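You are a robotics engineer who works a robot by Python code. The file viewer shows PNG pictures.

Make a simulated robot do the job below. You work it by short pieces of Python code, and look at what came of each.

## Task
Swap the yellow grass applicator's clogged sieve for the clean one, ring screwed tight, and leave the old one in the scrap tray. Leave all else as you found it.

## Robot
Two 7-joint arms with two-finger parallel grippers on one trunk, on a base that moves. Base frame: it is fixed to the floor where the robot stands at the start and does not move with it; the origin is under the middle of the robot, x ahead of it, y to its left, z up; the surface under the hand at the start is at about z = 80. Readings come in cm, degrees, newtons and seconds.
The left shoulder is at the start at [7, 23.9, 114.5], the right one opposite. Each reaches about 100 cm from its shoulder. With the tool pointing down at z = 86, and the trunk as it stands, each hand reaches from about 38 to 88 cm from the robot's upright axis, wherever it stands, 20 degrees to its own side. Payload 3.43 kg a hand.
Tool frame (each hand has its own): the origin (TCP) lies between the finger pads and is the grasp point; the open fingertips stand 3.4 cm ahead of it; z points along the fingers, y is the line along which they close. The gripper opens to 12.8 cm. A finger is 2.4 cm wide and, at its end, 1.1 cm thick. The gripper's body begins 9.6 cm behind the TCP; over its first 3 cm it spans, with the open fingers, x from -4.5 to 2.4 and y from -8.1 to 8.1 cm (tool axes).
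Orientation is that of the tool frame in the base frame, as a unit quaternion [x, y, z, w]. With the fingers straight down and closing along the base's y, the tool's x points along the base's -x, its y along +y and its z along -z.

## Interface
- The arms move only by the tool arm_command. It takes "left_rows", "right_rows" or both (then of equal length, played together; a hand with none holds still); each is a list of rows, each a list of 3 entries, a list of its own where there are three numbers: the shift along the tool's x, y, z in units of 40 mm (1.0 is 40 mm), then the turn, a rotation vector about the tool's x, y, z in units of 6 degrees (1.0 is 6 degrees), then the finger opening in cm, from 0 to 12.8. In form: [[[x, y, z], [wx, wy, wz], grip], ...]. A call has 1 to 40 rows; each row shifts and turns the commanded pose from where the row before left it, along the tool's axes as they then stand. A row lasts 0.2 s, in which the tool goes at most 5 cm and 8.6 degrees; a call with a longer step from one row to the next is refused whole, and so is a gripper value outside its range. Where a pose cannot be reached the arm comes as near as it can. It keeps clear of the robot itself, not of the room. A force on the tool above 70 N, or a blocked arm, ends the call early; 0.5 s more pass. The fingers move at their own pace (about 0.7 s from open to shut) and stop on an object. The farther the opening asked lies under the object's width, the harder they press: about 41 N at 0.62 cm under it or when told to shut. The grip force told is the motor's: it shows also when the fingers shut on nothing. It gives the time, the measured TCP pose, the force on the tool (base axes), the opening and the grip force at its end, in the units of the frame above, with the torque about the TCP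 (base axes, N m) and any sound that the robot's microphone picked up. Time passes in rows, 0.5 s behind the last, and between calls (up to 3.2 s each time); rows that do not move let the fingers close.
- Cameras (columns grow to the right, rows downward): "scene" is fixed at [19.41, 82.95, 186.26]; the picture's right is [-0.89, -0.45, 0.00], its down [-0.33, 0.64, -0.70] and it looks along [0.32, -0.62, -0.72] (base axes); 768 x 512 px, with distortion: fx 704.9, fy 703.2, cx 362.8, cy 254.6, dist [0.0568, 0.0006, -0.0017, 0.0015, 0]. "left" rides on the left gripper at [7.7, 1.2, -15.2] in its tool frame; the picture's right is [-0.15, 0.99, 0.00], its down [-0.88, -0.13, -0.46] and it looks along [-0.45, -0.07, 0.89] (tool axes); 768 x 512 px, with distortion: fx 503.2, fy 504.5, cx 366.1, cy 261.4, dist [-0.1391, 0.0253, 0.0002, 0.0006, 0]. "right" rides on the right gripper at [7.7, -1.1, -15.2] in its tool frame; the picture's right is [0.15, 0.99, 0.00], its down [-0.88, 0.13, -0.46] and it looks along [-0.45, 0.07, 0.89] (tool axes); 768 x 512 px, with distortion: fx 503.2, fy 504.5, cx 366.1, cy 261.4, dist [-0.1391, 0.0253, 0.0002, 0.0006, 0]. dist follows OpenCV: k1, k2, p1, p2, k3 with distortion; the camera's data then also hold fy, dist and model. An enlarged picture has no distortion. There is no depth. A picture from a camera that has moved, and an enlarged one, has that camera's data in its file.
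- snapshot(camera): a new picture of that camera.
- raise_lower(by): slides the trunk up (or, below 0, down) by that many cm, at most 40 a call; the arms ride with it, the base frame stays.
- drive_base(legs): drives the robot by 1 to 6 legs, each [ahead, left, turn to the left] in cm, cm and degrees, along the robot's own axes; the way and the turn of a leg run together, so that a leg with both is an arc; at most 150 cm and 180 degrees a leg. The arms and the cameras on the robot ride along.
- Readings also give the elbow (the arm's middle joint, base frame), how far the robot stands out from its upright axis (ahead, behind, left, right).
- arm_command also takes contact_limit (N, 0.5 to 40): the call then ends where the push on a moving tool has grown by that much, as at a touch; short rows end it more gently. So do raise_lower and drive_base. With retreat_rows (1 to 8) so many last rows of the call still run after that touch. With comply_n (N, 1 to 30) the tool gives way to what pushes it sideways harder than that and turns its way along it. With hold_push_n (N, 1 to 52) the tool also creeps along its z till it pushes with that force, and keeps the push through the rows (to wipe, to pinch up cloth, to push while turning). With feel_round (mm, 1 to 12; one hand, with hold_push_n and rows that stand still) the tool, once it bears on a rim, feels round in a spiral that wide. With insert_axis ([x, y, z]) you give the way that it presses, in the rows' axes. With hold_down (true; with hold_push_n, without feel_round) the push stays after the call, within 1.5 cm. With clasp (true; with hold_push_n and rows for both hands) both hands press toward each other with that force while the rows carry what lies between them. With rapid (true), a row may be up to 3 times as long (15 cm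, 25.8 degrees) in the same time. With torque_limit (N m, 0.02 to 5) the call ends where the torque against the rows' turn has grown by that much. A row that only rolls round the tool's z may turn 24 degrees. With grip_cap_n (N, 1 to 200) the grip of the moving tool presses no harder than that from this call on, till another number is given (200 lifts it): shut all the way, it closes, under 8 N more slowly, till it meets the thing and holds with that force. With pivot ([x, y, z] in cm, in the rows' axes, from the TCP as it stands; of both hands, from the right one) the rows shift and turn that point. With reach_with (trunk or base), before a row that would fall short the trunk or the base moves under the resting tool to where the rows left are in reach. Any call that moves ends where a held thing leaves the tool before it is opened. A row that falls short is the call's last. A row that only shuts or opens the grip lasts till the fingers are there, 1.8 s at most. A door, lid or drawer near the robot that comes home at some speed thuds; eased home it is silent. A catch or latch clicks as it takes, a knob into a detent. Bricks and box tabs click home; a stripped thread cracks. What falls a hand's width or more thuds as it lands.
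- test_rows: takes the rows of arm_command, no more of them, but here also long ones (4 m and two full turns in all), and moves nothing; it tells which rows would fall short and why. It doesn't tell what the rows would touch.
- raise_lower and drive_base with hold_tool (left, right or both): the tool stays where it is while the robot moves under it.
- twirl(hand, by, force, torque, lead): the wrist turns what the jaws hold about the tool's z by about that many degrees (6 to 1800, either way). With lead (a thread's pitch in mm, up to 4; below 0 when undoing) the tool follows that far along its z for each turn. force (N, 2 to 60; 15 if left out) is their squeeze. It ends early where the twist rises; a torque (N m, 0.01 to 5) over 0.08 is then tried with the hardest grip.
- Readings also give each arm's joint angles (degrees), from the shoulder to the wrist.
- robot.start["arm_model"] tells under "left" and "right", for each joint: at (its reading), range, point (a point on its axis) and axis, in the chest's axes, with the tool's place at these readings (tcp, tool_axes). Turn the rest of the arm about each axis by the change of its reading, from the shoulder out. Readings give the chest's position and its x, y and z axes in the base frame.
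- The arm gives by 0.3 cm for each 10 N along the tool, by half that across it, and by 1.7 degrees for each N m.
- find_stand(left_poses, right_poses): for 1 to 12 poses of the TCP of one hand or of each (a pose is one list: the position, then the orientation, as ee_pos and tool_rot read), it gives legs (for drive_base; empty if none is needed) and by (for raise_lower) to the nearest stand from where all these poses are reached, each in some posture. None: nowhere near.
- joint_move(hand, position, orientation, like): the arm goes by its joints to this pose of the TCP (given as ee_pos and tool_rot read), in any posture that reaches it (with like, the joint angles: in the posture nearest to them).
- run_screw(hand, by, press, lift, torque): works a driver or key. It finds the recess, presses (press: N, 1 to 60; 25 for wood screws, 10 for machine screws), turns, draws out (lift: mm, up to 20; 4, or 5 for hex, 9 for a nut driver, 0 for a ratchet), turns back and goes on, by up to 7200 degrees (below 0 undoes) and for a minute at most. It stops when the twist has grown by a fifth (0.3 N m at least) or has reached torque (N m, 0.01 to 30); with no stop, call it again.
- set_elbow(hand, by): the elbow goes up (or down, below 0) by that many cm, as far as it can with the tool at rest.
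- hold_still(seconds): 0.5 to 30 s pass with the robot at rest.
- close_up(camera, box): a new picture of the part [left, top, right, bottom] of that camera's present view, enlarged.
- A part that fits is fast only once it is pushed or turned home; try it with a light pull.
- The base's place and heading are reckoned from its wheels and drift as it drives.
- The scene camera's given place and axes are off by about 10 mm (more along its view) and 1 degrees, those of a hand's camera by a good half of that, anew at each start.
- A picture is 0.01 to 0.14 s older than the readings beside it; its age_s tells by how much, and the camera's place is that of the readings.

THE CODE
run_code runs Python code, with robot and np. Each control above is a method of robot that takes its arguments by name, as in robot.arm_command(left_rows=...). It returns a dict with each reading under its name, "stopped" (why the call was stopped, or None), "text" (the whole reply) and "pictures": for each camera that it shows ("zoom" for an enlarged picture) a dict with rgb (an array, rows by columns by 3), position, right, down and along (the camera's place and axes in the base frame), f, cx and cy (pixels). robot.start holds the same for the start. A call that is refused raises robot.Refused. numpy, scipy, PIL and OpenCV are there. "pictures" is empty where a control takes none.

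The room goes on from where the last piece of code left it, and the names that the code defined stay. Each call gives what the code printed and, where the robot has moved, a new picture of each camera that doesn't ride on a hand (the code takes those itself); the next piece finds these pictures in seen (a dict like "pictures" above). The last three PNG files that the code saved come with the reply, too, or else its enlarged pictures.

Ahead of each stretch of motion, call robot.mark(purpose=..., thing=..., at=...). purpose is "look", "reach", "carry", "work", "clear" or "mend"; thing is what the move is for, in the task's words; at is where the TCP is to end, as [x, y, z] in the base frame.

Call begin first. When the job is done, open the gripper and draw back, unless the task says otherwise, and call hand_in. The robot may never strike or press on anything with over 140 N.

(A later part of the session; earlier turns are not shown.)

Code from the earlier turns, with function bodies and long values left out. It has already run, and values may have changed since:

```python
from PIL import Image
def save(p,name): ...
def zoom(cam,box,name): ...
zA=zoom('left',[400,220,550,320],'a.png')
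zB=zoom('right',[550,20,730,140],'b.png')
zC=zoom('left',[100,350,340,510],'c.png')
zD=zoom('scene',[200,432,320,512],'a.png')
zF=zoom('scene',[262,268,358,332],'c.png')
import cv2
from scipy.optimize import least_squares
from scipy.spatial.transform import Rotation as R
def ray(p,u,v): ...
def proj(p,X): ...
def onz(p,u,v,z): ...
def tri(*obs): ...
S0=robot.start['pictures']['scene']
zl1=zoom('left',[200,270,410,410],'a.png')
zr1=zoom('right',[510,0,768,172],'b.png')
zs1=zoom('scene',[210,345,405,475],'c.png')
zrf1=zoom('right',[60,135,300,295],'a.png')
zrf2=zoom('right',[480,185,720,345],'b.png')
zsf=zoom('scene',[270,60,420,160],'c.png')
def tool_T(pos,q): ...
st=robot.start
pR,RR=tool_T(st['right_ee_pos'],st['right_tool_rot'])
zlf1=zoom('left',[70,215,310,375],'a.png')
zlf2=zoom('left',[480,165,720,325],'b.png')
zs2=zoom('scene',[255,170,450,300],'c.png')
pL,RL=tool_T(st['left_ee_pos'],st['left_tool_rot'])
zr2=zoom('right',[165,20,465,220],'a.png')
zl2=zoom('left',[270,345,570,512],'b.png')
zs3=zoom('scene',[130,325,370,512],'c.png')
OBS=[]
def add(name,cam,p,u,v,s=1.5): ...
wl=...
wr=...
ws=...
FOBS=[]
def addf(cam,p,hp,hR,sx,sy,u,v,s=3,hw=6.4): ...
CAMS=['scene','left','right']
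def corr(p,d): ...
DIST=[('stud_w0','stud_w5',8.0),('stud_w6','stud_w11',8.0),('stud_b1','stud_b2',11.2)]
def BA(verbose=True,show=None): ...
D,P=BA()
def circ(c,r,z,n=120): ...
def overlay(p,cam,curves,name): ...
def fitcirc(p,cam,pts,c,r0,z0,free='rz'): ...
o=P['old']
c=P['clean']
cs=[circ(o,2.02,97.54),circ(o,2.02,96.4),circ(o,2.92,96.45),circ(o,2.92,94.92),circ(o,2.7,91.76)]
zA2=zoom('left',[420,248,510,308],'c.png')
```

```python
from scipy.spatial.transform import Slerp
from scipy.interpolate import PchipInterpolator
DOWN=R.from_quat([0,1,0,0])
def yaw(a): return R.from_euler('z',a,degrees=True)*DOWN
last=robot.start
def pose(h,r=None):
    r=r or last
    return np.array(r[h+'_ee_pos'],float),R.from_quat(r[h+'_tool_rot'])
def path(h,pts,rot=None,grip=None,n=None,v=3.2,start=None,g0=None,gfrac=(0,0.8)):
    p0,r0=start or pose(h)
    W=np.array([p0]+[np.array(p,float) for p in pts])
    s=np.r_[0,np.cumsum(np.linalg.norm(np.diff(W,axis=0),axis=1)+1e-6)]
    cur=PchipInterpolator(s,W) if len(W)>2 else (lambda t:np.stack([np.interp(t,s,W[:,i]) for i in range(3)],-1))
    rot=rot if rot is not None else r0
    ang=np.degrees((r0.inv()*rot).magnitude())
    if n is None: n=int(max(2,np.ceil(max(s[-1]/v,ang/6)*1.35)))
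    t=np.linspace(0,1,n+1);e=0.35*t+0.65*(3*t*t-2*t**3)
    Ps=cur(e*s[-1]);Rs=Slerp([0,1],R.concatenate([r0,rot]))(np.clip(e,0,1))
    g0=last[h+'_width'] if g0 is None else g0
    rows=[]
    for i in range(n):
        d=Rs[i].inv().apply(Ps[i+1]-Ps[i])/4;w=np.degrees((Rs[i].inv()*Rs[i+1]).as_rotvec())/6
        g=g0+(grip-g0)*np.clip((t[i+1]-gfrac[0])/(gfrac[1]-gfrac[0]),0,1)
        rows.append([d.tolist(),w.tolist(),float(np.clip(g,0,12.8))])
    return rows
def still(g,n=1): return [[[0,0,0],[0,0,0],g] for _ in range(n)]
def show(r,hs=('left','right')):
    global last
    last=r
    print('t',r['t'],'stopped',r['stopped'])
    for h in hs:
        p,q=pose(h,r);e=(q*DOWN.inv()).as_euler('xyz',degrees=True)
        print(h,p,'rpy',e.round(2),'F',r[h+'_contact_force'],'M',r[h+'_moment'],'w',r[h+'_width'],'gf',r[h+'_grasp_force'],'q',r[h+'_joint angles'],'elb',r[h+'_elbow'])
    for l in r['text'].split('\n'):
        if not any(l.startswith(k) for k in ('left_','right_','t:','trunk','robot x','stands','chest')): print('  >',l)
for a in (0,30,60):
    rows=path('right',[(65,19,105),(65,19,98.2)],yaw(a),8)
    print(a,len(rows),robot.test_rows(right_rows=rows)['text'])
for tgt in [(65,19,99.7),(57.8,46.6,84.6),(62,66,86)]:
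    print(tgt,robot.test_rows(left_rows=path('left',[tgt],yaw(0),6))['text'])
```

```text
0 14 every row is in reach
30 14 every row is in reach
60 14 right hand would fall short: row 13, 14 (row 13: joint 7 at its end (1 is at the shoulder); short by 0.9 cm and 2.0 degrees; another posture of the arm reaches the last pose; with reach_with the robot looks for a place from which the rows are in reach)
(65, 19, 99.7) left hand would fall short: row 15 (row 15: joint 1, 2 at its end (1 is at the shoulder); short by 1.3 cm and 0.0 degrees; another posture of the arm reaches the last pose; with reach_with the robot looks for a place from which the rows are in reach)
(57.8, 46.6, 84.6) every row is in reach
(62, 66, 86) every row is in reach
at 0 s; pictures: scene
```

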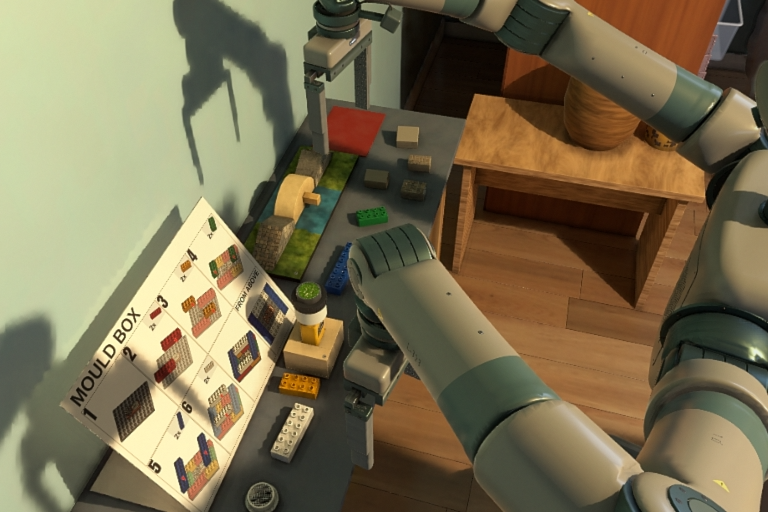

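```python
AM=robot.start['arm_model']
def FK(h,q,r=None,dz=0):
    r=r or last;m=AM[h];Rm=np.eye(3);t=np.zeros(3);pts=[]
    for i in range(7):
        p=np.array(m['point'][i]);a=np.array(m['axis'][i]);a=a/np.linalg.norm(a)
        pts.append(Rm@p+t)
        Ri=R.from_rotvec(a*np.radians(q[i]-m['at'][i])).as_matrix()
        t=Rm@(p-Ri@p)+t;Rm=Rm@Ri
    C=np.array(r['chest axes']).T;c0=np.array(r['chest position'])+[0,0,dz]
    return C@(Rm@np.array(m['tcp'])+t)+c0,R.from_matrix(C@Rm@np.array(m['tool_axes']).T),np.array(pts)@C.T+c0
def IK(h,p,rot,q0,w=0.01,dz=0,fix=None):
    rg=np.array(AM[h]['range']);q0=np.clip(np.array(q0,float),rg[:,0]+.1,rg[:,1]-.1)
    def f(q):
        a,b,_=FK(h,q,dz=dz)
        r=np.r_[(a-p),np.degrees((b*rot.inv()).as_rotvec()),w*(q-q0)]
        if fix: r=np.r_[r,q[fix[0]]-fix[1]]
        return r
    s=least_squares(f,q0,bounds=(rg[:,0],rg[:,1]));return s.x,np.linalg.norm(s.fun[:6])
print(FK('left',st['left_joint angles'])[0],FK('right',st['right_joint angles'])[0])
for nm,tg in [('app',(65,19,99.7)),('appup',(65,19,105)),('clean',(57.8,46.6,84.6)),('tray',(62,66,86)),('start',(39.8,39.8,112))]:
    print(nm)
    for q2 in (20,40,60,75,110,125,140):
        for q0 in ([80,q2,-60,70,-60,80,0],[60,q2,-60,70,80,-80,0],[-20,q2,40,90,120,-80,30]):
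            q,e=IK('left',np.array(tg),yaw(0),q0,w=0.001,fix=(1,q2))
            if e<0.1 and abs(q[1]-q2)<0.5: print('  ',q.round(0),FK('left',q)[2][3].round(0))
```

```text
[ 39.48241829  39.54566883 112.18339453] [ 69.32367896  -1.95351845 118.67456855]
app
appup
clean
   [ 112.   60. -133.   97.  -81.   66. -149.] [ 30.  60. 121.]
   [  54.   60.  -47.   97.   74. -102.   29.] [ 27.  60. 102.]
   [  54.   60.  -47.   97.   74. -102.   29.] [ 27.  60. 102.]
   [-60. 125.  33.  97. 105. -58.  29.] [ 31.  58. 125.]
   [-60. 125.  33.  97. 105. -58.  29.] [ 31.  58. 125.]
   [-51. 140.   9.  97. 127. -40.  17.] [ 35.  51. 133.]
   [-51. 140.   9.  97. 127. -40.  17.] [ 35.  51. 133.]
tray
   [  62.   20.   46.   61.  -35. -115.  -56.] [43. 41. 98.]
   [  62.   20.   46.   61.  -35. -115.  -56.] [43. 41. 98.]
   [ 63.  60. -48.  61.  70. -99.  -5.] [ 29.  60. 106.]
   [ 63.  60. -48.  61.  70. -99.  -5.] [ 29.  60. 106.]
   [-66. 125.  29.  61. -55.  64. 170.] [ 32.  58. 123.]
   [-66. 125.  29.  61. 125. -64. -10.] [ 32.  58. 123.]
   [-66. 125.  29.  61. 125. -64. -10.] [ 32.  58. 123.]
   [-61. 140.  -5.  61. -17.  53. 152.] [ 37.  52. 127.]
   [-61. 140.  -5.  61. 163. -53. -28.] [ 37.  52. 127.]
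   [-61. 140.  -5.  61. 163. -53. -28.] [ 37.  52. 127.]
start
   [-26. 110.  53. 125. 119. -99.  50.] [ 16.  63. 129.]
   [-26. 110.  53. 125. 119. -99.  50.] [ 16.  63. 129.]
   [ -4. 125.  18. 125. 126. -80.  38.] [ 12.  58. 140.]
   [ -4. 125.  18. 125. 126. -80.  38.] [ 12.  58. 140.]
   [  0. 140.   2. 125. 135. -66.  26.] [ 10.  51. 147.]
   [  0. 140.   2. 125. 135. -66.  26.] [ 10.  51. 147.]
at 0 s; pictures: none, as the robot has not moved
```

```python
rng=np.random.default_rng(0)
def enum(h,tg,rot,dz=0,N=40):
    rg=np.array(AM[h]['range']);out=[]
    for i in range(N):
        q,e=IK(h,np.array(tg,float),rot,rng.uniform(rg[:,0],rg[:,1]),w=0.0005,dz=dz)
        if e<0.1: out.append((np.min(np.minimum(q-rg[:,0],rg[:,1]-q)),q))
    out.sort(key=lambda x:-x[0]);return out
for dz in (0,12):
  for nm,tg in [('app',(65,19,99.7)),('appup',(65,19,105)),('clean',(57.8,46.6,84.6)),('start',(39.8,39.8,112))]:
    print(nm,dz)
    for m,q in enum('left',tg,yaw(0),dz,25)[:9]: print('  ',round(m),q.round(0),FK('left',q,dz=dz)[2][3].round(0))
```

```text
app 0
   33 [ 111.   32. -110.   91.  -72.   82. -126.] [ 43.  44. 127.]
   12 [  90.   33.  -77.   91.  -90.  103. -123.] [ 45.  45. 115.]
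   10 [  89.   33.  -75.   91.  -91.  105. -123.] [ 45.  45. 115.]
   0 [ 131.   18. -147.   91.  136.  -58.   38.] [ 40.  36. 139.]
   0 [  80.   30.  -60.   91.   81. -115.   56.] [ 45.  43. 110.]
   0 [  80.   30.  -60.   91.   81. -115.   56.] [ 45.  43. 110.]
   0 [  80.   30.  -60.   91.   81. -115.   56.] [ 45.  43. 110.]
   0 [  80.   30.  -60.   91.   81. -115.   56.] [ 45.  43. 110.]
appup 0
   28 [ 114.   32. -108.   88.  111.  -87.   52.] [ 42.  44. 129.]
   28 [ 114.   32. -107.   88.  -69.   87. -127.] [ 42.  44. 129.]
   21 [107.  33. -96.  88. 104. -94.  55.] [ 43.  45. 125.]
   19 [ 126.   26. -128.   88.  124.  -74.   46.] [ 40.  41. 136.]
   9 [  96.   33.  -78.   88.   95. -106.   57.] [ 45.  44. 119.]
   0 [  88.   30.  -64.   88.  -93.  115. -123.] [ 46.  43. 115.]
clean 0
   33 [ 86.  65. -94.  97.  87. -82.  32.] [ 28.  61. 113.]
   30 [ 102.   63. -117.   97.   94.  -73.   32.] [ 29.  61. 118.]
   15 [110.  -8. 128.  97.  71.  54. 104.] [ 48.  20. 127.]
   8 [ 99. -15. 112.  97.  83.  69. 100.] [ 49.  16. 120.]
   7 [-51. 140.   9.  97. 126. -41.  18.] [ 35.  51. 133.]
   7 [ 95. -16. 106.  97.  87.  74. 100.] [ 49.  15. 117.]
   7 [ 72. -16.  74.  97. 106. 102. 103.] [ 47.  15. 102.]
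   6 [117.  -1. 141.  97.  56.  42. 112.] [ 46.  25. 132.]
   6 [ 80. -17.  86.  97.  99.  92. 101.] [ 48.  14. 107.]
start 0
   16 [ 153.   70. -127.  125.  -61.   99. -130.] [ 16.  63. 129.]
   14 [  -1.  133.    9.  125.  -50.   72. -148.] [ 11.  55. 144.]
   13 [ -1. 134.   8. 125. 131. -71.  31.] [ 11.  54. 145.]
   8 [ 159.  -15.  134.  125. -148.  -55.  -62.] [ 24.  15. 153.]
   7 [   0.  140.    3.  125.  -45.   66. -154.] [ 10.  51. 147.]
   2 [ 114.   73.  -80.  125.  -64.  113. -122.] [ 21.  64. 121.]
   1 [ 110.   73.  -75.  125.  -64.  114. -122.] [ 21.  64. 121.]
   0 [ 148.  -23.  120.  125. -136.  -65.  -76.] [ 30.  10. 148.]
   0 [ 167.   -6.  146.  125. -164.  -49.  -44.] [ 19.  22. 156.]
app 12
   38 [  97.   33. -106.   92.  -84.   77. -123.] [ 44.  45. 130.]
   32 [ 103.   32. -115.   92.  101.  -72.   56.] [ 44.  44. 133.]
   20 [ 109.   28. -127.   92.  108.  -63.   54.] [ 44.  42. 137.]
   6 [  67.   30.  -58.   92. -110.  109. -127.] [ 43.  43. 113.]
   0 [  63.   27.  -50.   92.   64. -115.   50.] [ 43.  41. 110.]
   0 [  63.   27.  -50.   92.   64. -115.   50.] [ 43.  41. 110.]
   0 [  63.   27.  -50.   92.   64. -115.   50.] [ 43.  41. 110.]
   0 [  63.   27.  -50.   92. -116.  115. -129.] [ 43.  41. 110.]
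   0 [  63.   27.  -50.   92.   64. -115.   50.] [ 43.  41. 110.]
appup 12
   31 [  99.   34. -101.   92.  -83.   84. -123.] [ 44.  45. 132.]
   12 [  81.   33.  -72.   92.  -97.  103. -123.] [ 44.  45. 121.]
   1 [ 124.   19. -146.   92.  129.  -53.   43.] [ 43.  36. 147.]
   0 [  71.   29.  -55.   92.   72. -115.   54.] [ 44.  42. 115.]
   0 [  71.   29.  -55.   92.   72. -115.   54.] [ 44.  42. 115.]
   0 [  71.   29.  -55.   92. -108.  115. -126.] [ 44.  42. 115.]
clean 12
   45 [  78.   62. -102.   91.   84.  -68.   32.] [ 30.  60. 121.]
   30 [ 50.  59. -59.  91.  70. -85.  27.] [ 27.  59. 112.]
   25 [  91.   59. -122.   91.   90.  -59.   32.] [ 32.  59. 125.]
   23 [  70.   62.  -90.   91. -100.   73. -149.] [ 29.  60. 119.]
   22 [  66.   62.  -84.   91. -102.   75. -150.] [ 28.  60. 117.]
   11 [ 89. -12. 118.  91.  92.  62. 100.] [ 50.  18. 124.]
   10 [  32.   47.  -25.   91. -126.  103. -162.] [ 25.  55. 103.]
   10 [ 87. -13. 114.  91.  94.  65. 100.] [ 49.  17. 123.]
   9 [  31.   46.  -23.   91. -128.  105. -163.] [ 25.  54. 102.]
start 12
   11 [-12. 131.   3. 133. 115. -56.  41.] [ 16.  56. 153.]
   11 [-31. 107.  39. 133. 105. -85.  52.] [ 17.  64. 138.]
   11 [ 118.   78. -104.  133.  103.  -96.   55.] [ 18.  65. 131.]
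   11 [  90.   78.  -72.  133.  -78.  103. -124.] [ 19.  65. 127.]
   11 [ 102.   78.  -86.  133.  -77.  100. -124.] [ 18.  65. 129.]
   9 [ -12.  138.   -3.  133.  -60.   48. -145.] [ 17.  52. 157.]
   0 [-66. 102.  80. 133. 103. -97.  55.] [ 18.  65. 131.]
   0 [ 80. -22.  61. 133.  79. 115.  70.] [ 47.  10. 121.]
   0 [  58.   72.  -34.  133.  -79.  115. -121.] [ 21.  64. 121.]
at 0 s; pictures: none, as the robot has not moved
```

```python
qs=np.array(st['left_joint angles'])
for tg in [(64,20,107),(60,28,110)]:
    qg,e=IK('left',np.array(tg,float),yaw(0),[112,32,-108,88,111,-87,52],w=0.002)
    print(tg,qg.round(0),e)
    for t in np.linspace(0,1,11):
        p,r,pts=FK('left',qs+(qg-qs)*t)
        print('  ',p.round(0),'z-axis',r.as_matrix()[:,2].round(2),'elbow',pts[3].round(0),'wrist',pts[5].round(0))
for a in (-40,-20,0):
    q,e=IK('right',np.array([65,19,98.2]),yaw(a),st['right_joint angles'],w=0.002);print(a,q.round(0),e,FK('right',q)[2][3].round(0))
```

```text
(64, 20, 107) [ 116.   33. -107.   89.  112.  -89.   53.] 3.1462840994755455e-05
   [ 39.  40. 112.] z-axis [ 0.  0. -1.] elbow [ 12.  58. 140.] wrist [ 39.  40. 136.]
   [ 39.  44. 111.] z-axis [ 0.07 -0.14 -0.99] elbow [  7.  62. 134.] wrist [ 38.  48. 134.]
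   [ 40.  47. 108.] z-axis [ 0.11 -0.29 -0.95] elbow [  6.  65. 127.] wrist [ 38.  54. 131.]
   [ 42.  47. 105.] z-axis [ 0.13 -0.42 -0.9 ] elbow [  7.  67. 120.] wrist [ 39.  57. 126.]
   [ 45.  45. 102.] z-axis [ 0.1  -0.53 -0.84] elbow [ 11.  67. 114.] wrist [ 43.  57. 122.]
   [49. 41. 99.] z-axis [ 0.05 -0.59 -0.81] elbow [ 17.  66. 111.] wrist [ 48.  54. 119.]
   [53. 35. 99.] z-axis [-0.03 -0.59 -0.8 ] elbow [ 24.  63. 110.] wrist [ 53.  49. 118.]
   [56. 30. 99.] z-axis [-0.09 -0.53 -0.84] elbow [ 30.  60. 112.] wrist [ 58.  42. 119.]
   [ 59.  25. 101.] z-axis [-0.12 -0.41 -0.9 ] elbow [ 36.  56. 116.] wrist [ 62.  34. 122.]
   [ 62.  21. 103.] z-axis [-0.09 -0.23 -0.97] elbow [ 40.  50. 122.] wrist [ 64.  27. 126.]
   [ 64.  20. 107.] z-axis [-0. -0. -1.] elbow [ 41.  45. 130.] wrist [ 64.  20. 131.]
(60, 28, 110) [ 121.   44. -107.   96.  112.  -93.   49.] 0.0001338248967217234
   [ 39.  40. 112.] z-axis [ 0.  0. -1.] elbow [ 12.  58. 140.] wrist [ 39.  40. 136.]
   [ 39.  44. 111.] z-axis [ 0.06 -0.12 -0.99] elbow [  7.  62. 134.] wrist [ 38.  47. 135.]
   [ 39.  47. 109.] z-axis [ 0.1  -0.25 -0.96] elbow [  5.  65. 128.] wrist [ 37.  53. 132.]
   [ 40.  48. 106.] z-axis [ 0.12 -0.37 -0.92] elbow [  6.  66. 122.] wrist [ 38.  56. 128.]
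   [ 43.  46. 104.] z-axis [ 0.11 -0.46 -0.88] elbow [  9.  67. 117.] wrist [ 40.  57. 124.]
   [ 46.  43. 102.] z-axis [ 0.06 -0.52 -0.85] elbow [ 14.  66. 113.] wrist [ 45.  55. 122.]
   [ 49.  39. 101.] z-axis [ 0.   -0.53 -0.85] elbow [ 20.  65. 112.] wrist [ 49.  52. 121.]
   [ 53.  35. 102.] z-axis [-0.05 -0.48 -0.87] elbow [ 26.  63. 113.] wrist [ 54.  46. 122.]
   [ 55.  31. 103.] z-axis [-0.08 -0.37 -0.92] elbow [ 31.  60. 117.] wrist [ 57.  40. 125.]
   [ 58.  29. 106.] z-axis [-0.06 -0.21 -0.98] elbow [ 35.  56. 123.] wrist [ 59.  34. 129.]
   [ 60.  28. 110.] z-axis [-0.  0. -1.] elbow [ 36.  51. 130.] wrist [ 60.  28. 134.]
-40 [ 96. -15. -88.  48. -86.  94. -76.] 0.0005081732591704674 [ 47. -10. 119.]
-20 [ 96. -15. -87.  48. -86.  95. -96.] 0.00029196743901385594 [ 47. -10. 119.]
0 [  96.  -15.  -87.   48.  -87.   95. -116.] 0.00018587736529871243 [ 47. -10. 119.]
at 0 s; pictures: none, as the robot has not moved
```

```python
# board plane check
B=np.array([P[k] for k in ('sh0','sh1','sh2','sh3')]);bc=B.mean(0);bn=np.linalg.svd(B-bc)[2][2]
for uv in [(204,197),(60,405),(296,310)]:
    oo,dd=ray(corr(S0,D['scene']),*uv);print('board corner',(oo+dd*((bc-oo)@bn)/(dd@bn)).round(1))
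robot.mark(purpose='reach',thing='ring of the grass applicator',at=[65,19,98.2])
rows=path('right',[(66,15,111),(65,19,104)],yaw(-45),8.0)
print(robot.test_rows(right_rows=rows)['text'])
show(robot.arm_command(right_rows=rows))
R1=robot.snapshot(camera='right')['pictures']['right']
overlay(R1,'right',cs,'a.png')
```

```text
board corner [ 86.5  16.  106.8]
board corner [ 78.2  56.7 106.8]
board corner [72.7 13.1 81.8]
every row is in reach
t 3.7 stopped None
left [ 39.84  39.74 112.  ] rpy [0.   0.11 0.11] F [0.2, 0.2, -0.1] M [-0.03, -0.01, 0.0] w 12.8 gf 0.1 q [-3.7, 125.0, 18.1, 125.5, 125.8, -79.9, 39.1] elb [11.84, 58.72, 139.74]
right [ 64.99  18.89 104.16] rpy [-1.100e-01 -4.000e-02 -4.503e+01] F [-0.2, -0.7, 1.0] M [0.03, -0.01, 0.02] w 7.99 gf 0.1 q [104.9, -15.2, -94.3, 47.0, -74.0, 93.7, -72.9] elb [46.36, -9.68, 124.84]
  > right joints allow a turn about the tool's z of: [250.0, -100.0]
at 4 s; pictures: scene, a.png
```

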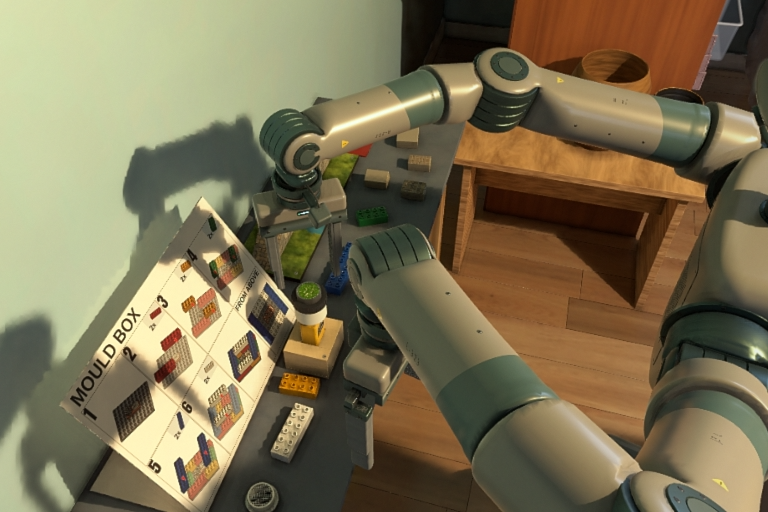

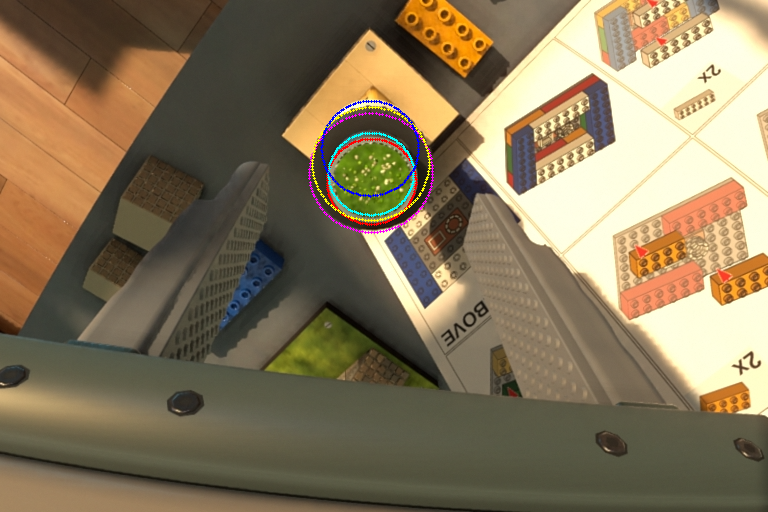

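```python
zr3=zoom('right',[267,100,477,240],'a.png')
overlay(zr3,'right',cs[:4],'b.png')
zr4=zoom('right',[270,0,510,160],'c.png')
```

```text
at 4 s; pictures: a.png, b.png, c.png
```

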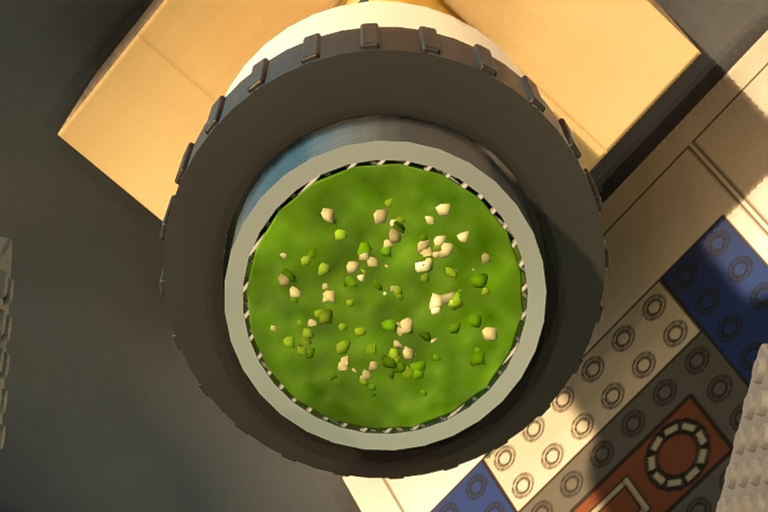

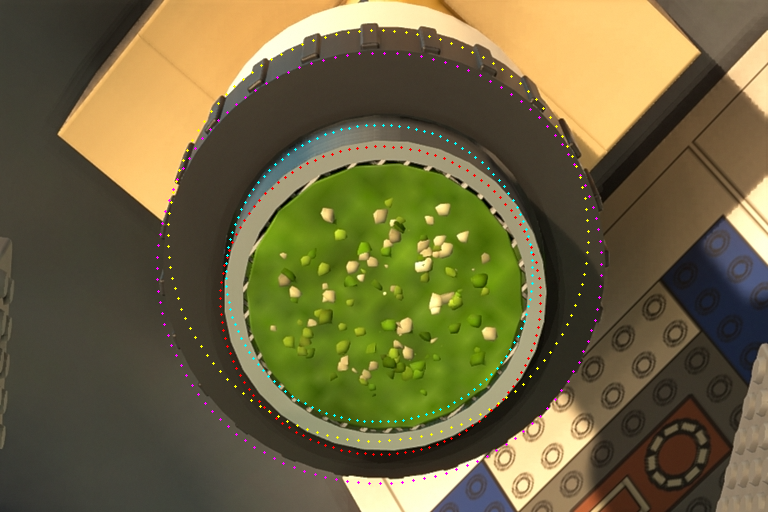

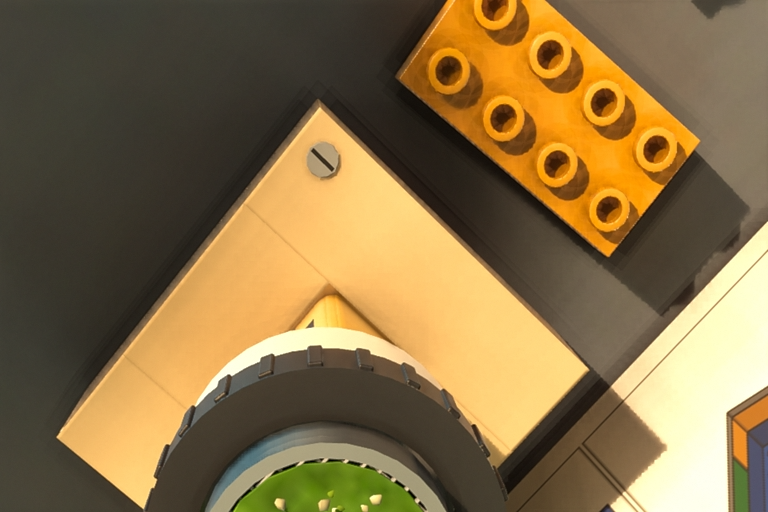

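```python
add('old','right',zr3,385.5,294,2);add('bscrew','right',zr4,323,160,2);add('stud_o0','right',zr4,449,71,2);add('bcorner','right',zr4,318,100,2)
add('dscrew','right',R1,328,325,1.0)
D,P=BA()
o=P['old'];print(o)
print('ring top',fitcirc(zr3,'right',[(385,51),(163,270),(605,270),(385,477)],o,3,96))
print('sieve top',fitcirc(zr3,'right',[(385,141),(224,295),(546,295),(385,450)],o,2,97))
```

```text
cost 18.967829353139525 n 187 fing [1.180e+00 7.000e-02 3.360e+00 8.214e+01]
scene [-0.23 -1.54 -0.44  0.32 -0.35  2.14] [0.14 0.19 0.12 0.41 0.32 0.29]
left [ 0.57  0.05  0.52 -0.2  -0.49  1.03] [0.17 0.12 0.1  0.05 0.08 0.17]
right [-0.18  0.31  0.41 -0.35  0.5   0.23] [0.15 0.12 0.11 0.05 0.07 0.18]
bcorner [60.1  22.72 85.39] [0.06 0.05 0.19]
bscrew [60.99 22.14 85.4 ] [0.05 0.05 0.19]
clean [57.77 46.82 82.22] [0.1  0.08 0.26]
dscrew [78.11  4.73 81.1 ] [0.09 0.08 0.24]
old [64.96 19.11 97.44] [0.05 0.04 0.17]
big [] [-0.4  0.4 -0.2 -0.7 -0.2 -0.6  0.1  0.2 -0.   0.3  0.4 -0.8 -0.3 -0.3
 -0.2  1.1 -0.1 -0.6  0.1 -0.2]
[64.9592502  19.10801796 97.43666297]
ring top (array([ 2.87, 96.66]), array([-0.01,  0.02, -0.  , -0.01]))
sieve top (array([ 2.01, 97.72]), array([-0.  ,  0.02, -0.01, -0.  ]))
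at 4 s; pictures: none, as the robot has not moved
```

```python
print(onz(corr(zr3,D['right']),385.5,294,97.5))
rows=path('right',[(64.97,19.08,98.25)],yaw(-45),7.0,n=5)
show(robot.arm_command(right_rows=rows),['right'])
R2=robot.snapshot(camera='right')['pictures']['right']
zr5=zoom('right',[210,110,540,330],'a.png')
cs=[circ(o,2.02,97.5),circ(o,2.02,96.4),circ(o,2.9,96.45),circ(o,2.9,94.9)]
overlay(zr5,'right',cs,'b.png')
zs5=zoom('scene',[250,250,370,330],'c.png')
```

```text
[64.93169955 19.11944619 97.5       ]
t 5.2 stopped None
right [65.11 18.99 98.25] rpy [ -0.06  -0.15 -45.39] F [-1.1, -0.3, -0.4] M [-0.02, 0.01, -0.03] w 6.98 gf 0.1 q [100.5, -14.3, -96.6, 50.8, -76.6, 89.1, -70.1] elb [47.07, -10.51, 122.22]
  > right joints allow a turn about the tool's z of: [250.0, -100.0]
at 5 s; pictures: scene, a.png, b.png, c.png
```

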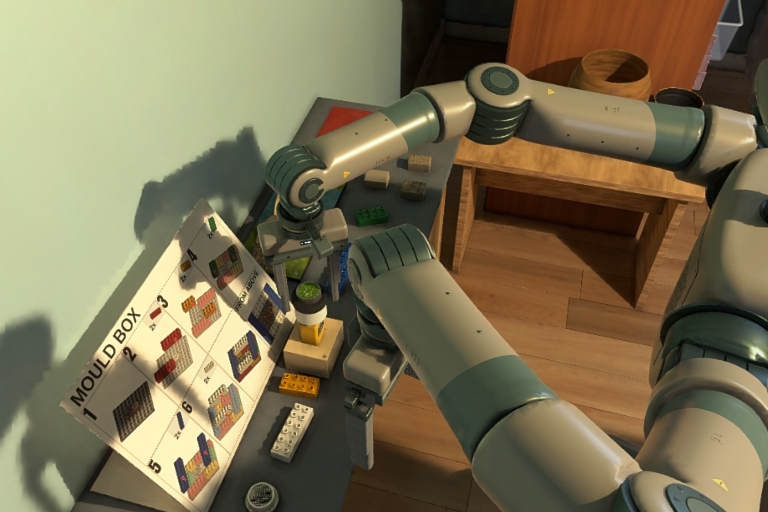

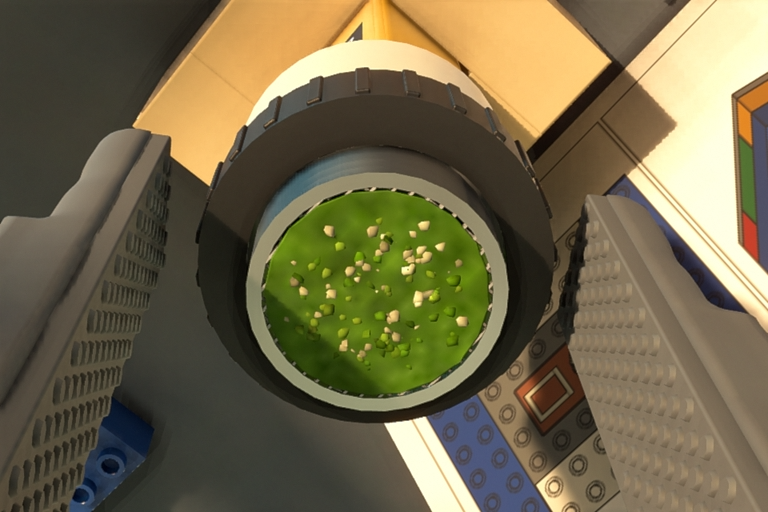

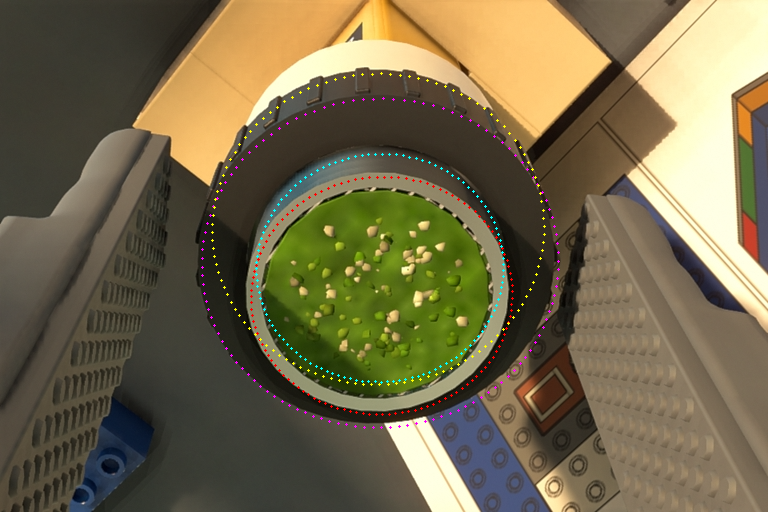

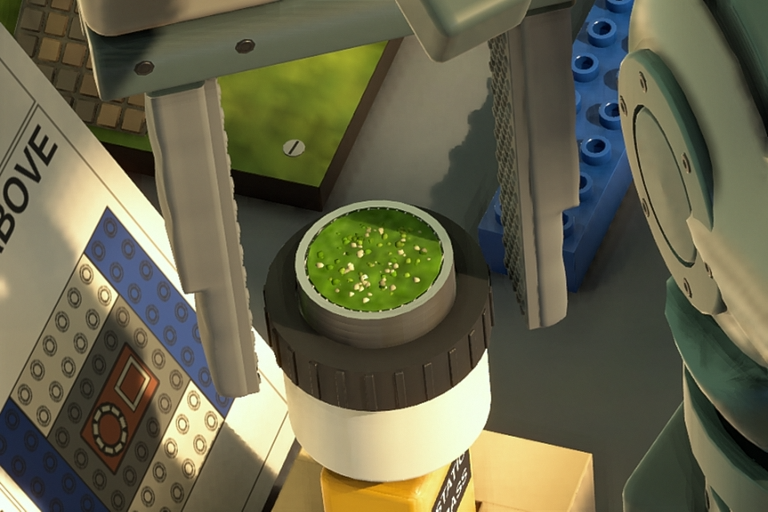

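```python
def in_tool(h,X,r=None):
    p,q=pose(h,r);return q.inv().apply(np.array(X)-p)
def fit3(p,cam,pts,r,X0):
    q=corr(p,D[cam])
    s=least_squares(lambda x:[np.linalg.norm(onz(q,u,v,x[2])[:2]-x[:2])-r for u,v in pts],X0)
    return s.x,s.fun.round(2)
X,res=fit3(zr5,'right',[(378,173),(246,292),(508,292),(378,412),(287,205),(470,207),(283,375),(472,377)],2.02,o);print(X,res,in_tool('right',X))
Xo=onz(corr(zr5,D['right']),377,291,97.5);print(Xo,in_tool('right',Xo))
d=in_tool('right',Xo);d[2]=0
robot.mark(purpose='reach',thing='ring of the grass applicator',at=[64.92,19.1,98.25])
rows=[[(d/4).tolist(),[0,0,0],6.5],[[0,0,0],[0,0,0],6.0],[[0,0,0],[0,0,0],5.0]]+still(5.0,2)
show(robot.arm_command(right_rows=rows),['right'])
zr6=zoom('right',[210,110,540,330],'a.png')
zs6=zoom('scene',[250,250,370,330],'c.png')
```

```text
[64.85398713 19.11226934 97.58368253] [-0.    0.   -0.02 -0.    0.02 -0.01 -0.02  0.03] [ 0.26857885 -0.09567256  0.6657203 ]
[64.77378473 19.16171567 97.5       ] [ 0.36032298 -0.11795343  0.74918711]
t 6.7 stopped None
right [64.68 19.16 98.16] rpy [-2.000e-02 -2.600e-01 -4.539e+01] F [0.8, -0.2, 0.8] M [-0.08, -0.11, 0.04] w 5.81 gf 40.6 q [100.5, -14.2, -96.6, 51.7, -76.6, 89.1, -69.6] elb [46.95, -10.19, 121.69]
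  > right joints allow a turn about the tool's z of: [250.0, -100.0]
at 7 s; pictures: scene, a.png, c.png
```

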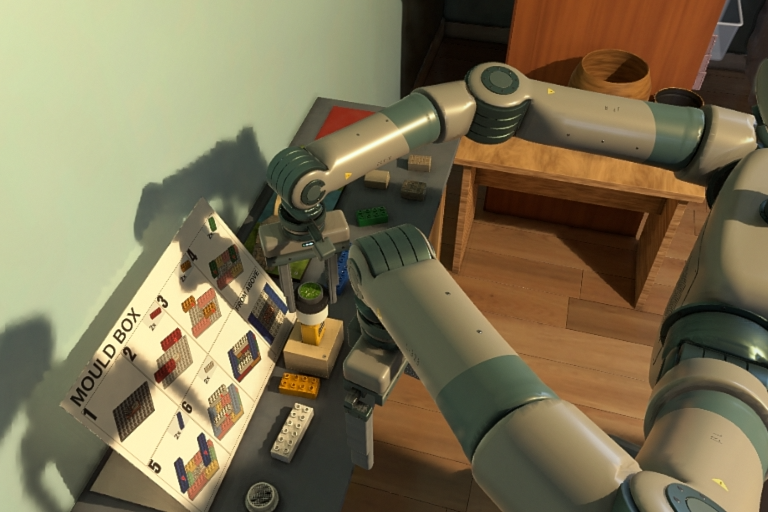

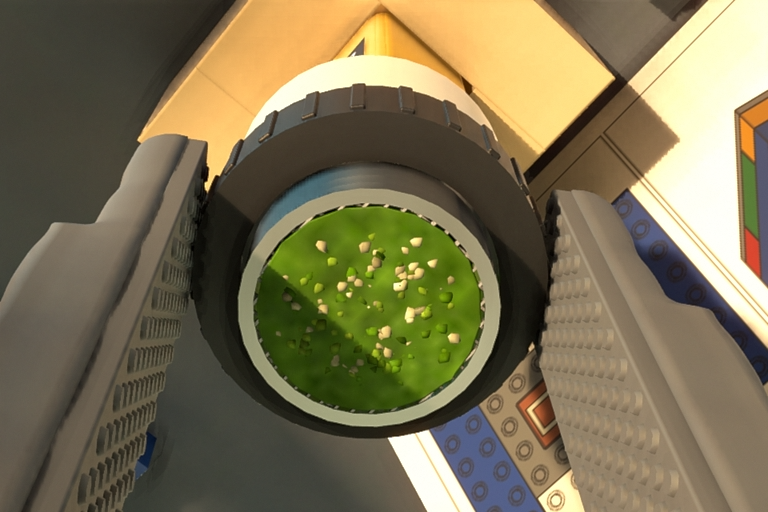

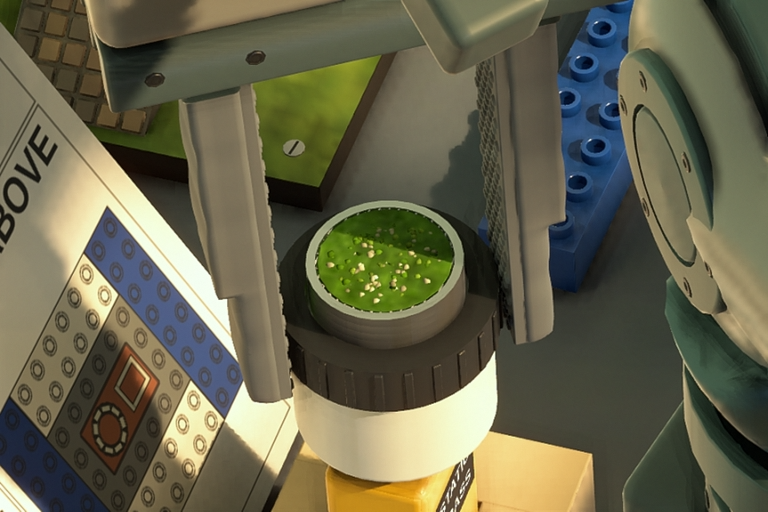

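```python
X,res=fit3(zr6,'right',[(370,189),(238,308),(501,308),(370,427),(279,221),(463,223),(275,390),(465,392)],2.02,o);print(X,res,in_tool('right',X))
p_,q_=pose('right')
for sx in (1,-1):
  for sy in (-1,1): print(sx,sy,proj(corr(zr6,D['right']),p_+q_.apply([1.18*sx,sy*(2.905+.07),3.36])).round(0))
print(onz(corr(zs5,D['scene']),375.5,259.5,97.5),onz(corr(zs6,D['scene']),385.5,259.5,97.5))
def autoedge(p,cam,c,r,z,rad=8,n=72,sign=0):
    # sub-pixel radial edge points near a predicted circle
    from scipy.ndimage import map_coordinates,gaussian_filter
    q=corr(p,D[cam]);g=gaussian_filter(p['rgb'].astype(float),(1,1,0))
    a=proj(q,circ(c,r,z,n));b=proj(q,circ(c,r+.05,z,n));nn=(b-a);nn/=np.linalg.norm(nn,axis=1)[:,None]
    t=np.arange(-rad,rad+.01,.25);out=[]
    for a_,n_ in zip(a,nn):
        xy=a_+t[:,None]*n_
        v=np.stack([map_coordinates(g[...,k],[xy[:,1],xy[:,0]],order=1) for k in range(3)],1)
        dv=np.gradient(v,axis=0);s=np.linalg.norm(dv,axis=1) if sign==0 else sign*dv.sum(1)
        out.append(xy[np.argmax(s)])
    return np.array(out)
def fitauto(p,cam,X0,r,rad=8,fixz=False,sign=-1):
    q=corr(p,D[cam]);X=np.array(X0,float)
    for it in range(2):
        pts=autoedge(p,cam,X,r,X[2],rad,sign=sign)
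        rays=[ray(q,u,v) for u,v in pts];O=rays[0][0];Dd=np.array([x[1] for x in rays])
        def f(x):
            z=X0[2] if fixz else x[2];rr=x[2] if fixz else r
            W=O+Dd*((z-O[2])/Dd[:,2])[:,None];return np.linalg.norm(W[:,:2]-x[:2],axis=1)-rr
        s=least_squares(f,[X[0],X[1],r if fixz else X[2]],loss='soft_l1',f_scale=0.02)
        X=np.array([s.x[0],s.x[1],X0[2] if fixz else s.x[2]])
    return s.x.round(3),round(float(np.median(abs(s.fun))),3)
for p in (zr3,zr5,zr6): print(fitauto(p,'right',[64.85,19.1,97.55] if p is not zr6 else X,2.02),fitauto(p,'right',[64.85,19.1,97.55] if p is not zr6 else [X[0],X[1],97.55],2.02,fixz=True))
```

```text
[64.5917855  19.01770138 97.65364859] [-0.    0.   -0.02 -0.    0.01 -0.   -0.01  0.02] [-0.0370917  -0.16258083  0.50657095]
1 -1 [[214. 156.]]
1 1 [[558. 204.]]
-1 -1 [[202. 283.]]
-1 1 [[529. 325.]]
[64.95334839 19.14139047 97.5       ] [64.72519031 19.02172412 97.5       ]
(array([64.923, 19.098, 97.726]), 0.014) (array([64.99 , 19.063,  2.025]), 0.003)
(array([64.841, 19.104, 97.551]), 0.004) (array([64.841, 19.105,  2.02 ]), 0.004)
(array([64.588, 18.998, 97.603]), 0.006) (array([64.609, 18.982,  2.027]), 0.006)
at 7 s; pictures: none, as the robot has not moved
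```

```python
p_,q_=pose('right')
print(q_.inv().apply(zr6['position']-p_),q_.inv().apply(zr6['along']),q_.inv().apply(zr6['right']))
print(RR.T@(zrf1['position']-pR),RR.T@zrf1['along'],RR.T@zrf1['right'])
def cam_tool_pose(p,cam='right'):
    # tool pose implied by a picture's camera pose
    ref=zrf1 if cam=='right' else zlf1;hp,hR=(pR,RR) if cam=='right' else (pL,RL)
    M0=np.stack([ref['right'],ref['down'],ref['along']],1);M=np.stack([p['right'],p['down'],p['along']],1)
    Rt=R.from_matrix(M@M0.T@hR);return p['position']-Rt.apply(hR.T@(ref['position']-hp)),Rt
a,b=cam_tool_pose(zr5);print(a)
for sy in (-1,1): print(proj(corr(zr5,D['right']),a+b.apply([1.18,sy*(3.49+.07),3.36])).round(0))
za=zoom('right',[255,150,375,230],'a.png');zb=zoom('right',[400,170,520,250],'b.png')
for p in (za,zb):
  for sx in (1,-1):
    for sy in (-1,1): print(sx,sy,proj(corr(p,D['right']),p_+q_.apply([1.18*sx,sy*(2.905+.07),3.36])).round(0))
```

```text
[  7.9143255   -1.2185425  -15.24508137] [-0.45060714  0.0680604   0.890198  ] [ 1.48571343e-01  9.88820911e-01 -4.60957310e-04]
[  7.68208464  -1.03463792 -15.26      ] [-0.4512319   0.06549767  0.89      ] [0.14572171 0.98929342 0.0012    ]
[64.75048635 19.12385155 98.23785493]
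[[172. 137.]]
[[586. 193.]]
1 -1 [[295. 162.]]
1 1 [[1253.  294.]]
-1 -1 [[264. 515.]]
-1 1 [[1173.  632.]]
1 -1 [[-625.   38.]]
1 1 [[327. 169.]]
-1 -1 [[-656.  389.]]
-1 1 [[247. 506.]]
at 7 s; pictures: a.png, b.png
```

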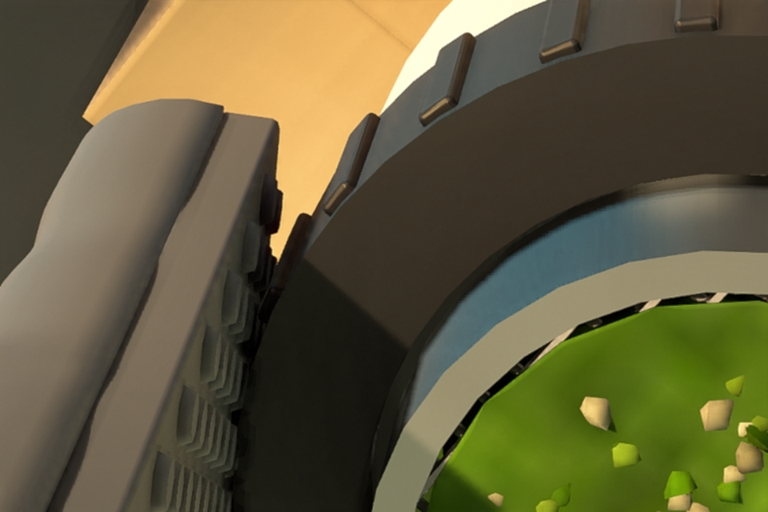

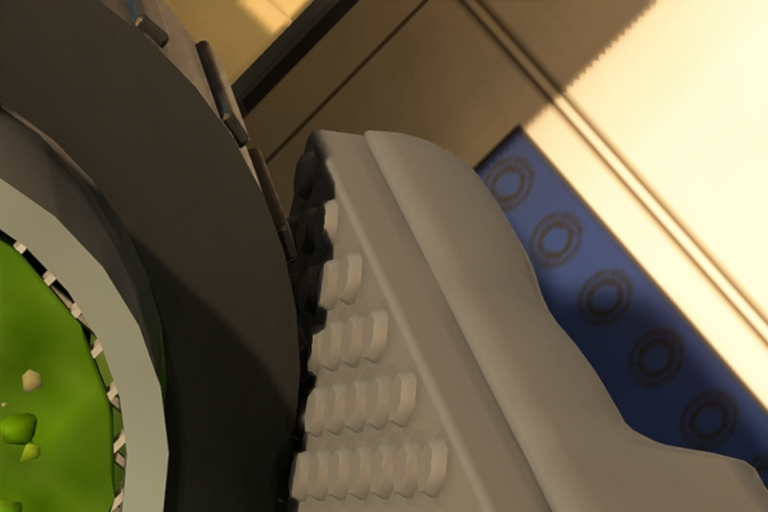

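```python
def snap(cam,box=None,name=None):
    global last
    r=robot.snapshot(camera=cam) if box is None else robot.close_up(camera=cam,box=box)
    p=r['pictures'][cam if box is None else 'zoom']
    if 'right_ee_pos' in r: last=r
    if name: save(p,name)
    return p,r
for i in range(2):
    p,r=snap('right');print(r.keys() if i==0 else '')
    if 'right_ee_pos' in r:
        show(r,['right']);p_,q_=pose('right');print(q_.inv().apply(p['position']-p_))
    print(p['position'],zr6['position'],cam_tool_pose(p)[0])
```

```text
dict_keys(['stopped', 'text', 'taken', 'pictures'])
[ 58.21  23.99 113.37] [ 58.21  23.99 113.37] [64.41103086 19.235233   98.14200253]

[ 58.21  23.99 113.37] [ 58.21  23.99 113.37] [64.41103086 19.235233   98.14200253]
at 7 s; pictures: none, as the robot has not moved
```

```python
r=robot.hold_still(seconds=0.5);show(r,['right'])
p,_=snap('right');p_,q_=pose('right');print(p['position'],q_.inv().apply(p['position']-p_),r['chest position'],r['chest axes'],r['robot x, y, heading'])
print(FK('right',r['right_joint angles'])[0])
```

```text
t 7.2 stopped None
right [64.67 19.17 98.16] rpy [-2.000e-02 -2.600e-01 -4.539e+01] F [1.8, -0.6, -0.2] M [-0.09, -0.15, 0.03] w 5.81 gf 40.7 q [100.5, -14.2, -96.6, 51.7, -76.6, 89.0, -69.5] elb [46.95, -10.19, 121.69]
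[ 58.2   24.   113.37] [  7.9143255   -1.2185425  -15.24508137] [0.48, 0.29, 114.7] [[1.0, 0.0, -0.0036], [0.0, 1.0, -0.0024], [0.0036, 0.0024, 1.0]] [0.04, 0.36, -0.1]
[64.30993337 19.06299578 98.46696809]
at 7 s; pictures: scene
```

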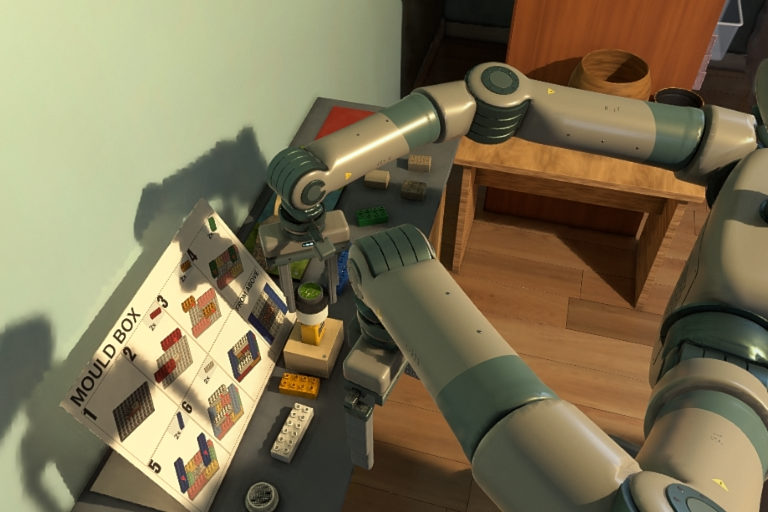

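```python
def tool_rel(p,cam,X):
    a,b=cam_tool_pose(p,cam);return b.inv().apply(np.array(X)-a)
print(tool_rel(zr6,'right',[64.59,19.0,97.6]),tool_rel(zr6,'right',[64.88,19.1,97.6]))
robot.mark(purpose='work',thing='unscrew the ring',at=[64.9,19.1,98.2])
log=[]
for i in range(4):
    dy=0.2 if i==0 else 0
    r=robot.arm_command(right_rows=[[[0,dy/4,0],[0,0,-3/6],5.0]],pivot=[-0.29,0,0])
    last=r;print(i,r['stopped'],r['right_moment'],r['right_contact_force'],(pose('right')[1]*DOWN.inv()).as_euler('xyz',degrees=True).round(1),[l for l in r['text'].split('\n') if 'sound' in l or 'heard' in l])
    if abs(r['right_moment'][2])>1.5: break
zr7=zoom('right',[210,110,540,330],'a.png')
zs7=zoom('scene',[250,270,370,350],'c.png')
```

```text
[-0.29087514 -0.03929072  0.54311983] [-0.42414506  0.2370033   0.54398269]
0 None [-0.28, 0.07, -0.07] [0.2, -1.2, -0.3] [ -0.4   0.1 -42.5] []
1 None [-0.2, 0.2, -0.04] [-0.4, -1.0, 0.7] [ -0.4  -0.2 -39.5] []
2 None [-0.34, 0.08, -0.02] [0.4, -1.2, 0.0] [ -0.5   0.1 -36.4] []
3 None [-0.33, 0.09, -0.04] [-0.8, -3.0, 0.2] [ -0.6  -0.1 -33.4] []
at 10 s; pictures: scene, a.png, c.png
```

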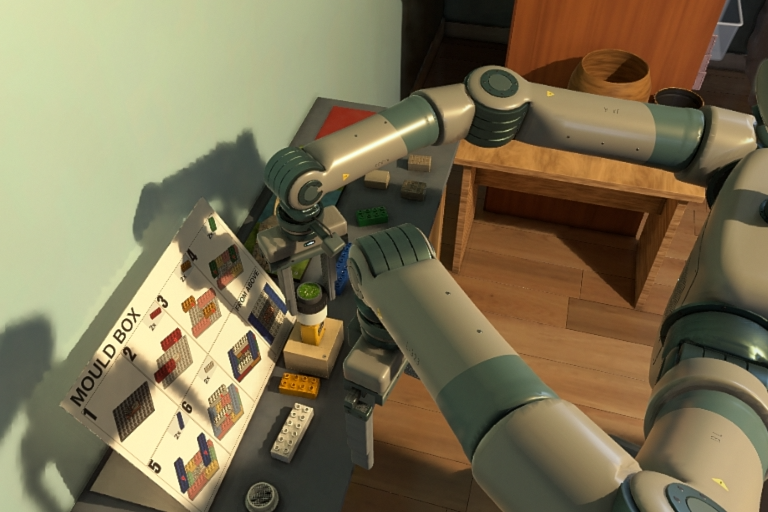

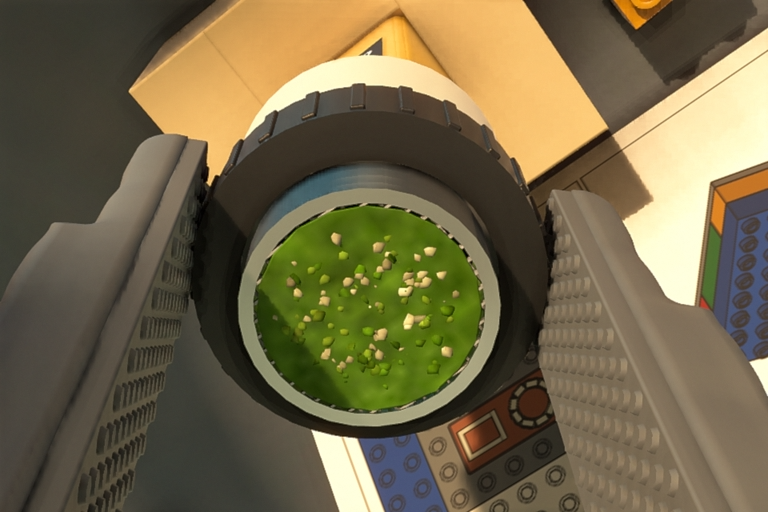

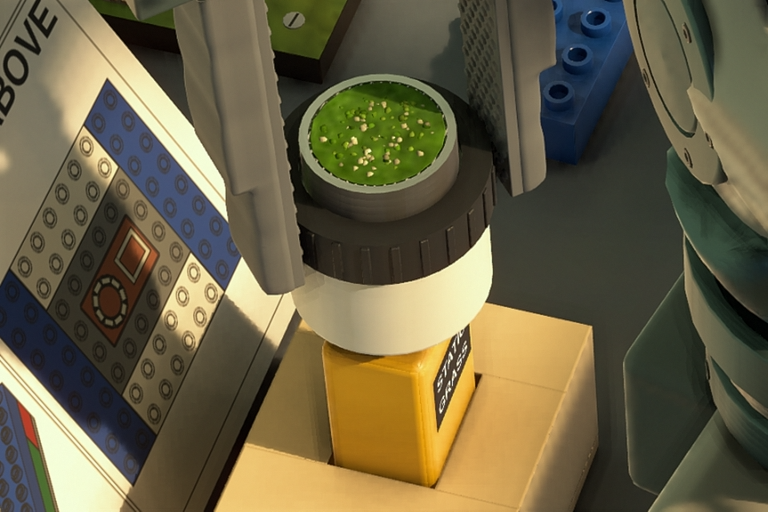

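```python
a,b=cam_tool_pose(zr7);print('tcp by camera',a,(b*DOWN.inv()).as_euler('xyz',degrees=True).round(2))
X,_=fitauto(zr7,'right',a+b.apply([-0.29,-0.04,0.54]),2.02);print(X,tool_rel(zr7,'right',X))
tgt=np.array([64.88,19.1,98.2])
rows=still(6.8,1)+path('right',[tgt],yaw(-93),6.8,start=(a,b),g0=6.8,n=9)
show(robot.arm_command(right_rows=rows),['right'])
zr8=zoom('right',[210,110,540,330],'a.png')
a,b=cam_tool_pose(zr8);print('tcp by camera',a,(b*DOWN.inv()).as_euler('xyz',degrees=True).round(2))
X,e=fitauto(zr8,'right',a+b.apply([0,0,0.6]),2.02,rad=14);print(X,e,tool_rel(zr8,'right',X))
overlay(zr8,'right',[circ(X,2.02,X[2]),circ(X,2.9,X[2]-1.1)],'b.png')
```

```text
tcp by camera [64.60402589 19.33794747 98.09033596] [-5.10e-01  1.00e-02 -3.31e+01]
[64.827 19.132 97.52 ] [-0.29933301 -0.04564315  0.57072881]
t 13.0 stopped None
right [65.05 19.1  98.26] rpy [  0.56   0.42 -93.  ] F [0.1, 0.5, -0.3] M [-0.04, -0.01, -0.02] w 6.78 gf 0.1 q [101.5, -14.1, -98.5, 51.7, -74.7, 87.5, -22.3] elb [47.07, -10.39, 122.38]
  > right joints allow a turn about the tool's z of: [200.0, -150.0]
tcp by camera [64.90911837 19.2568068  98.22245825] [  0.69   0.46 -93.02]
[65.103 19.217 97.467] 0.004 [-0.03559316  0.1865475   0.75751237]
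at 13 s; pictures: scene, a.png, b.png
```

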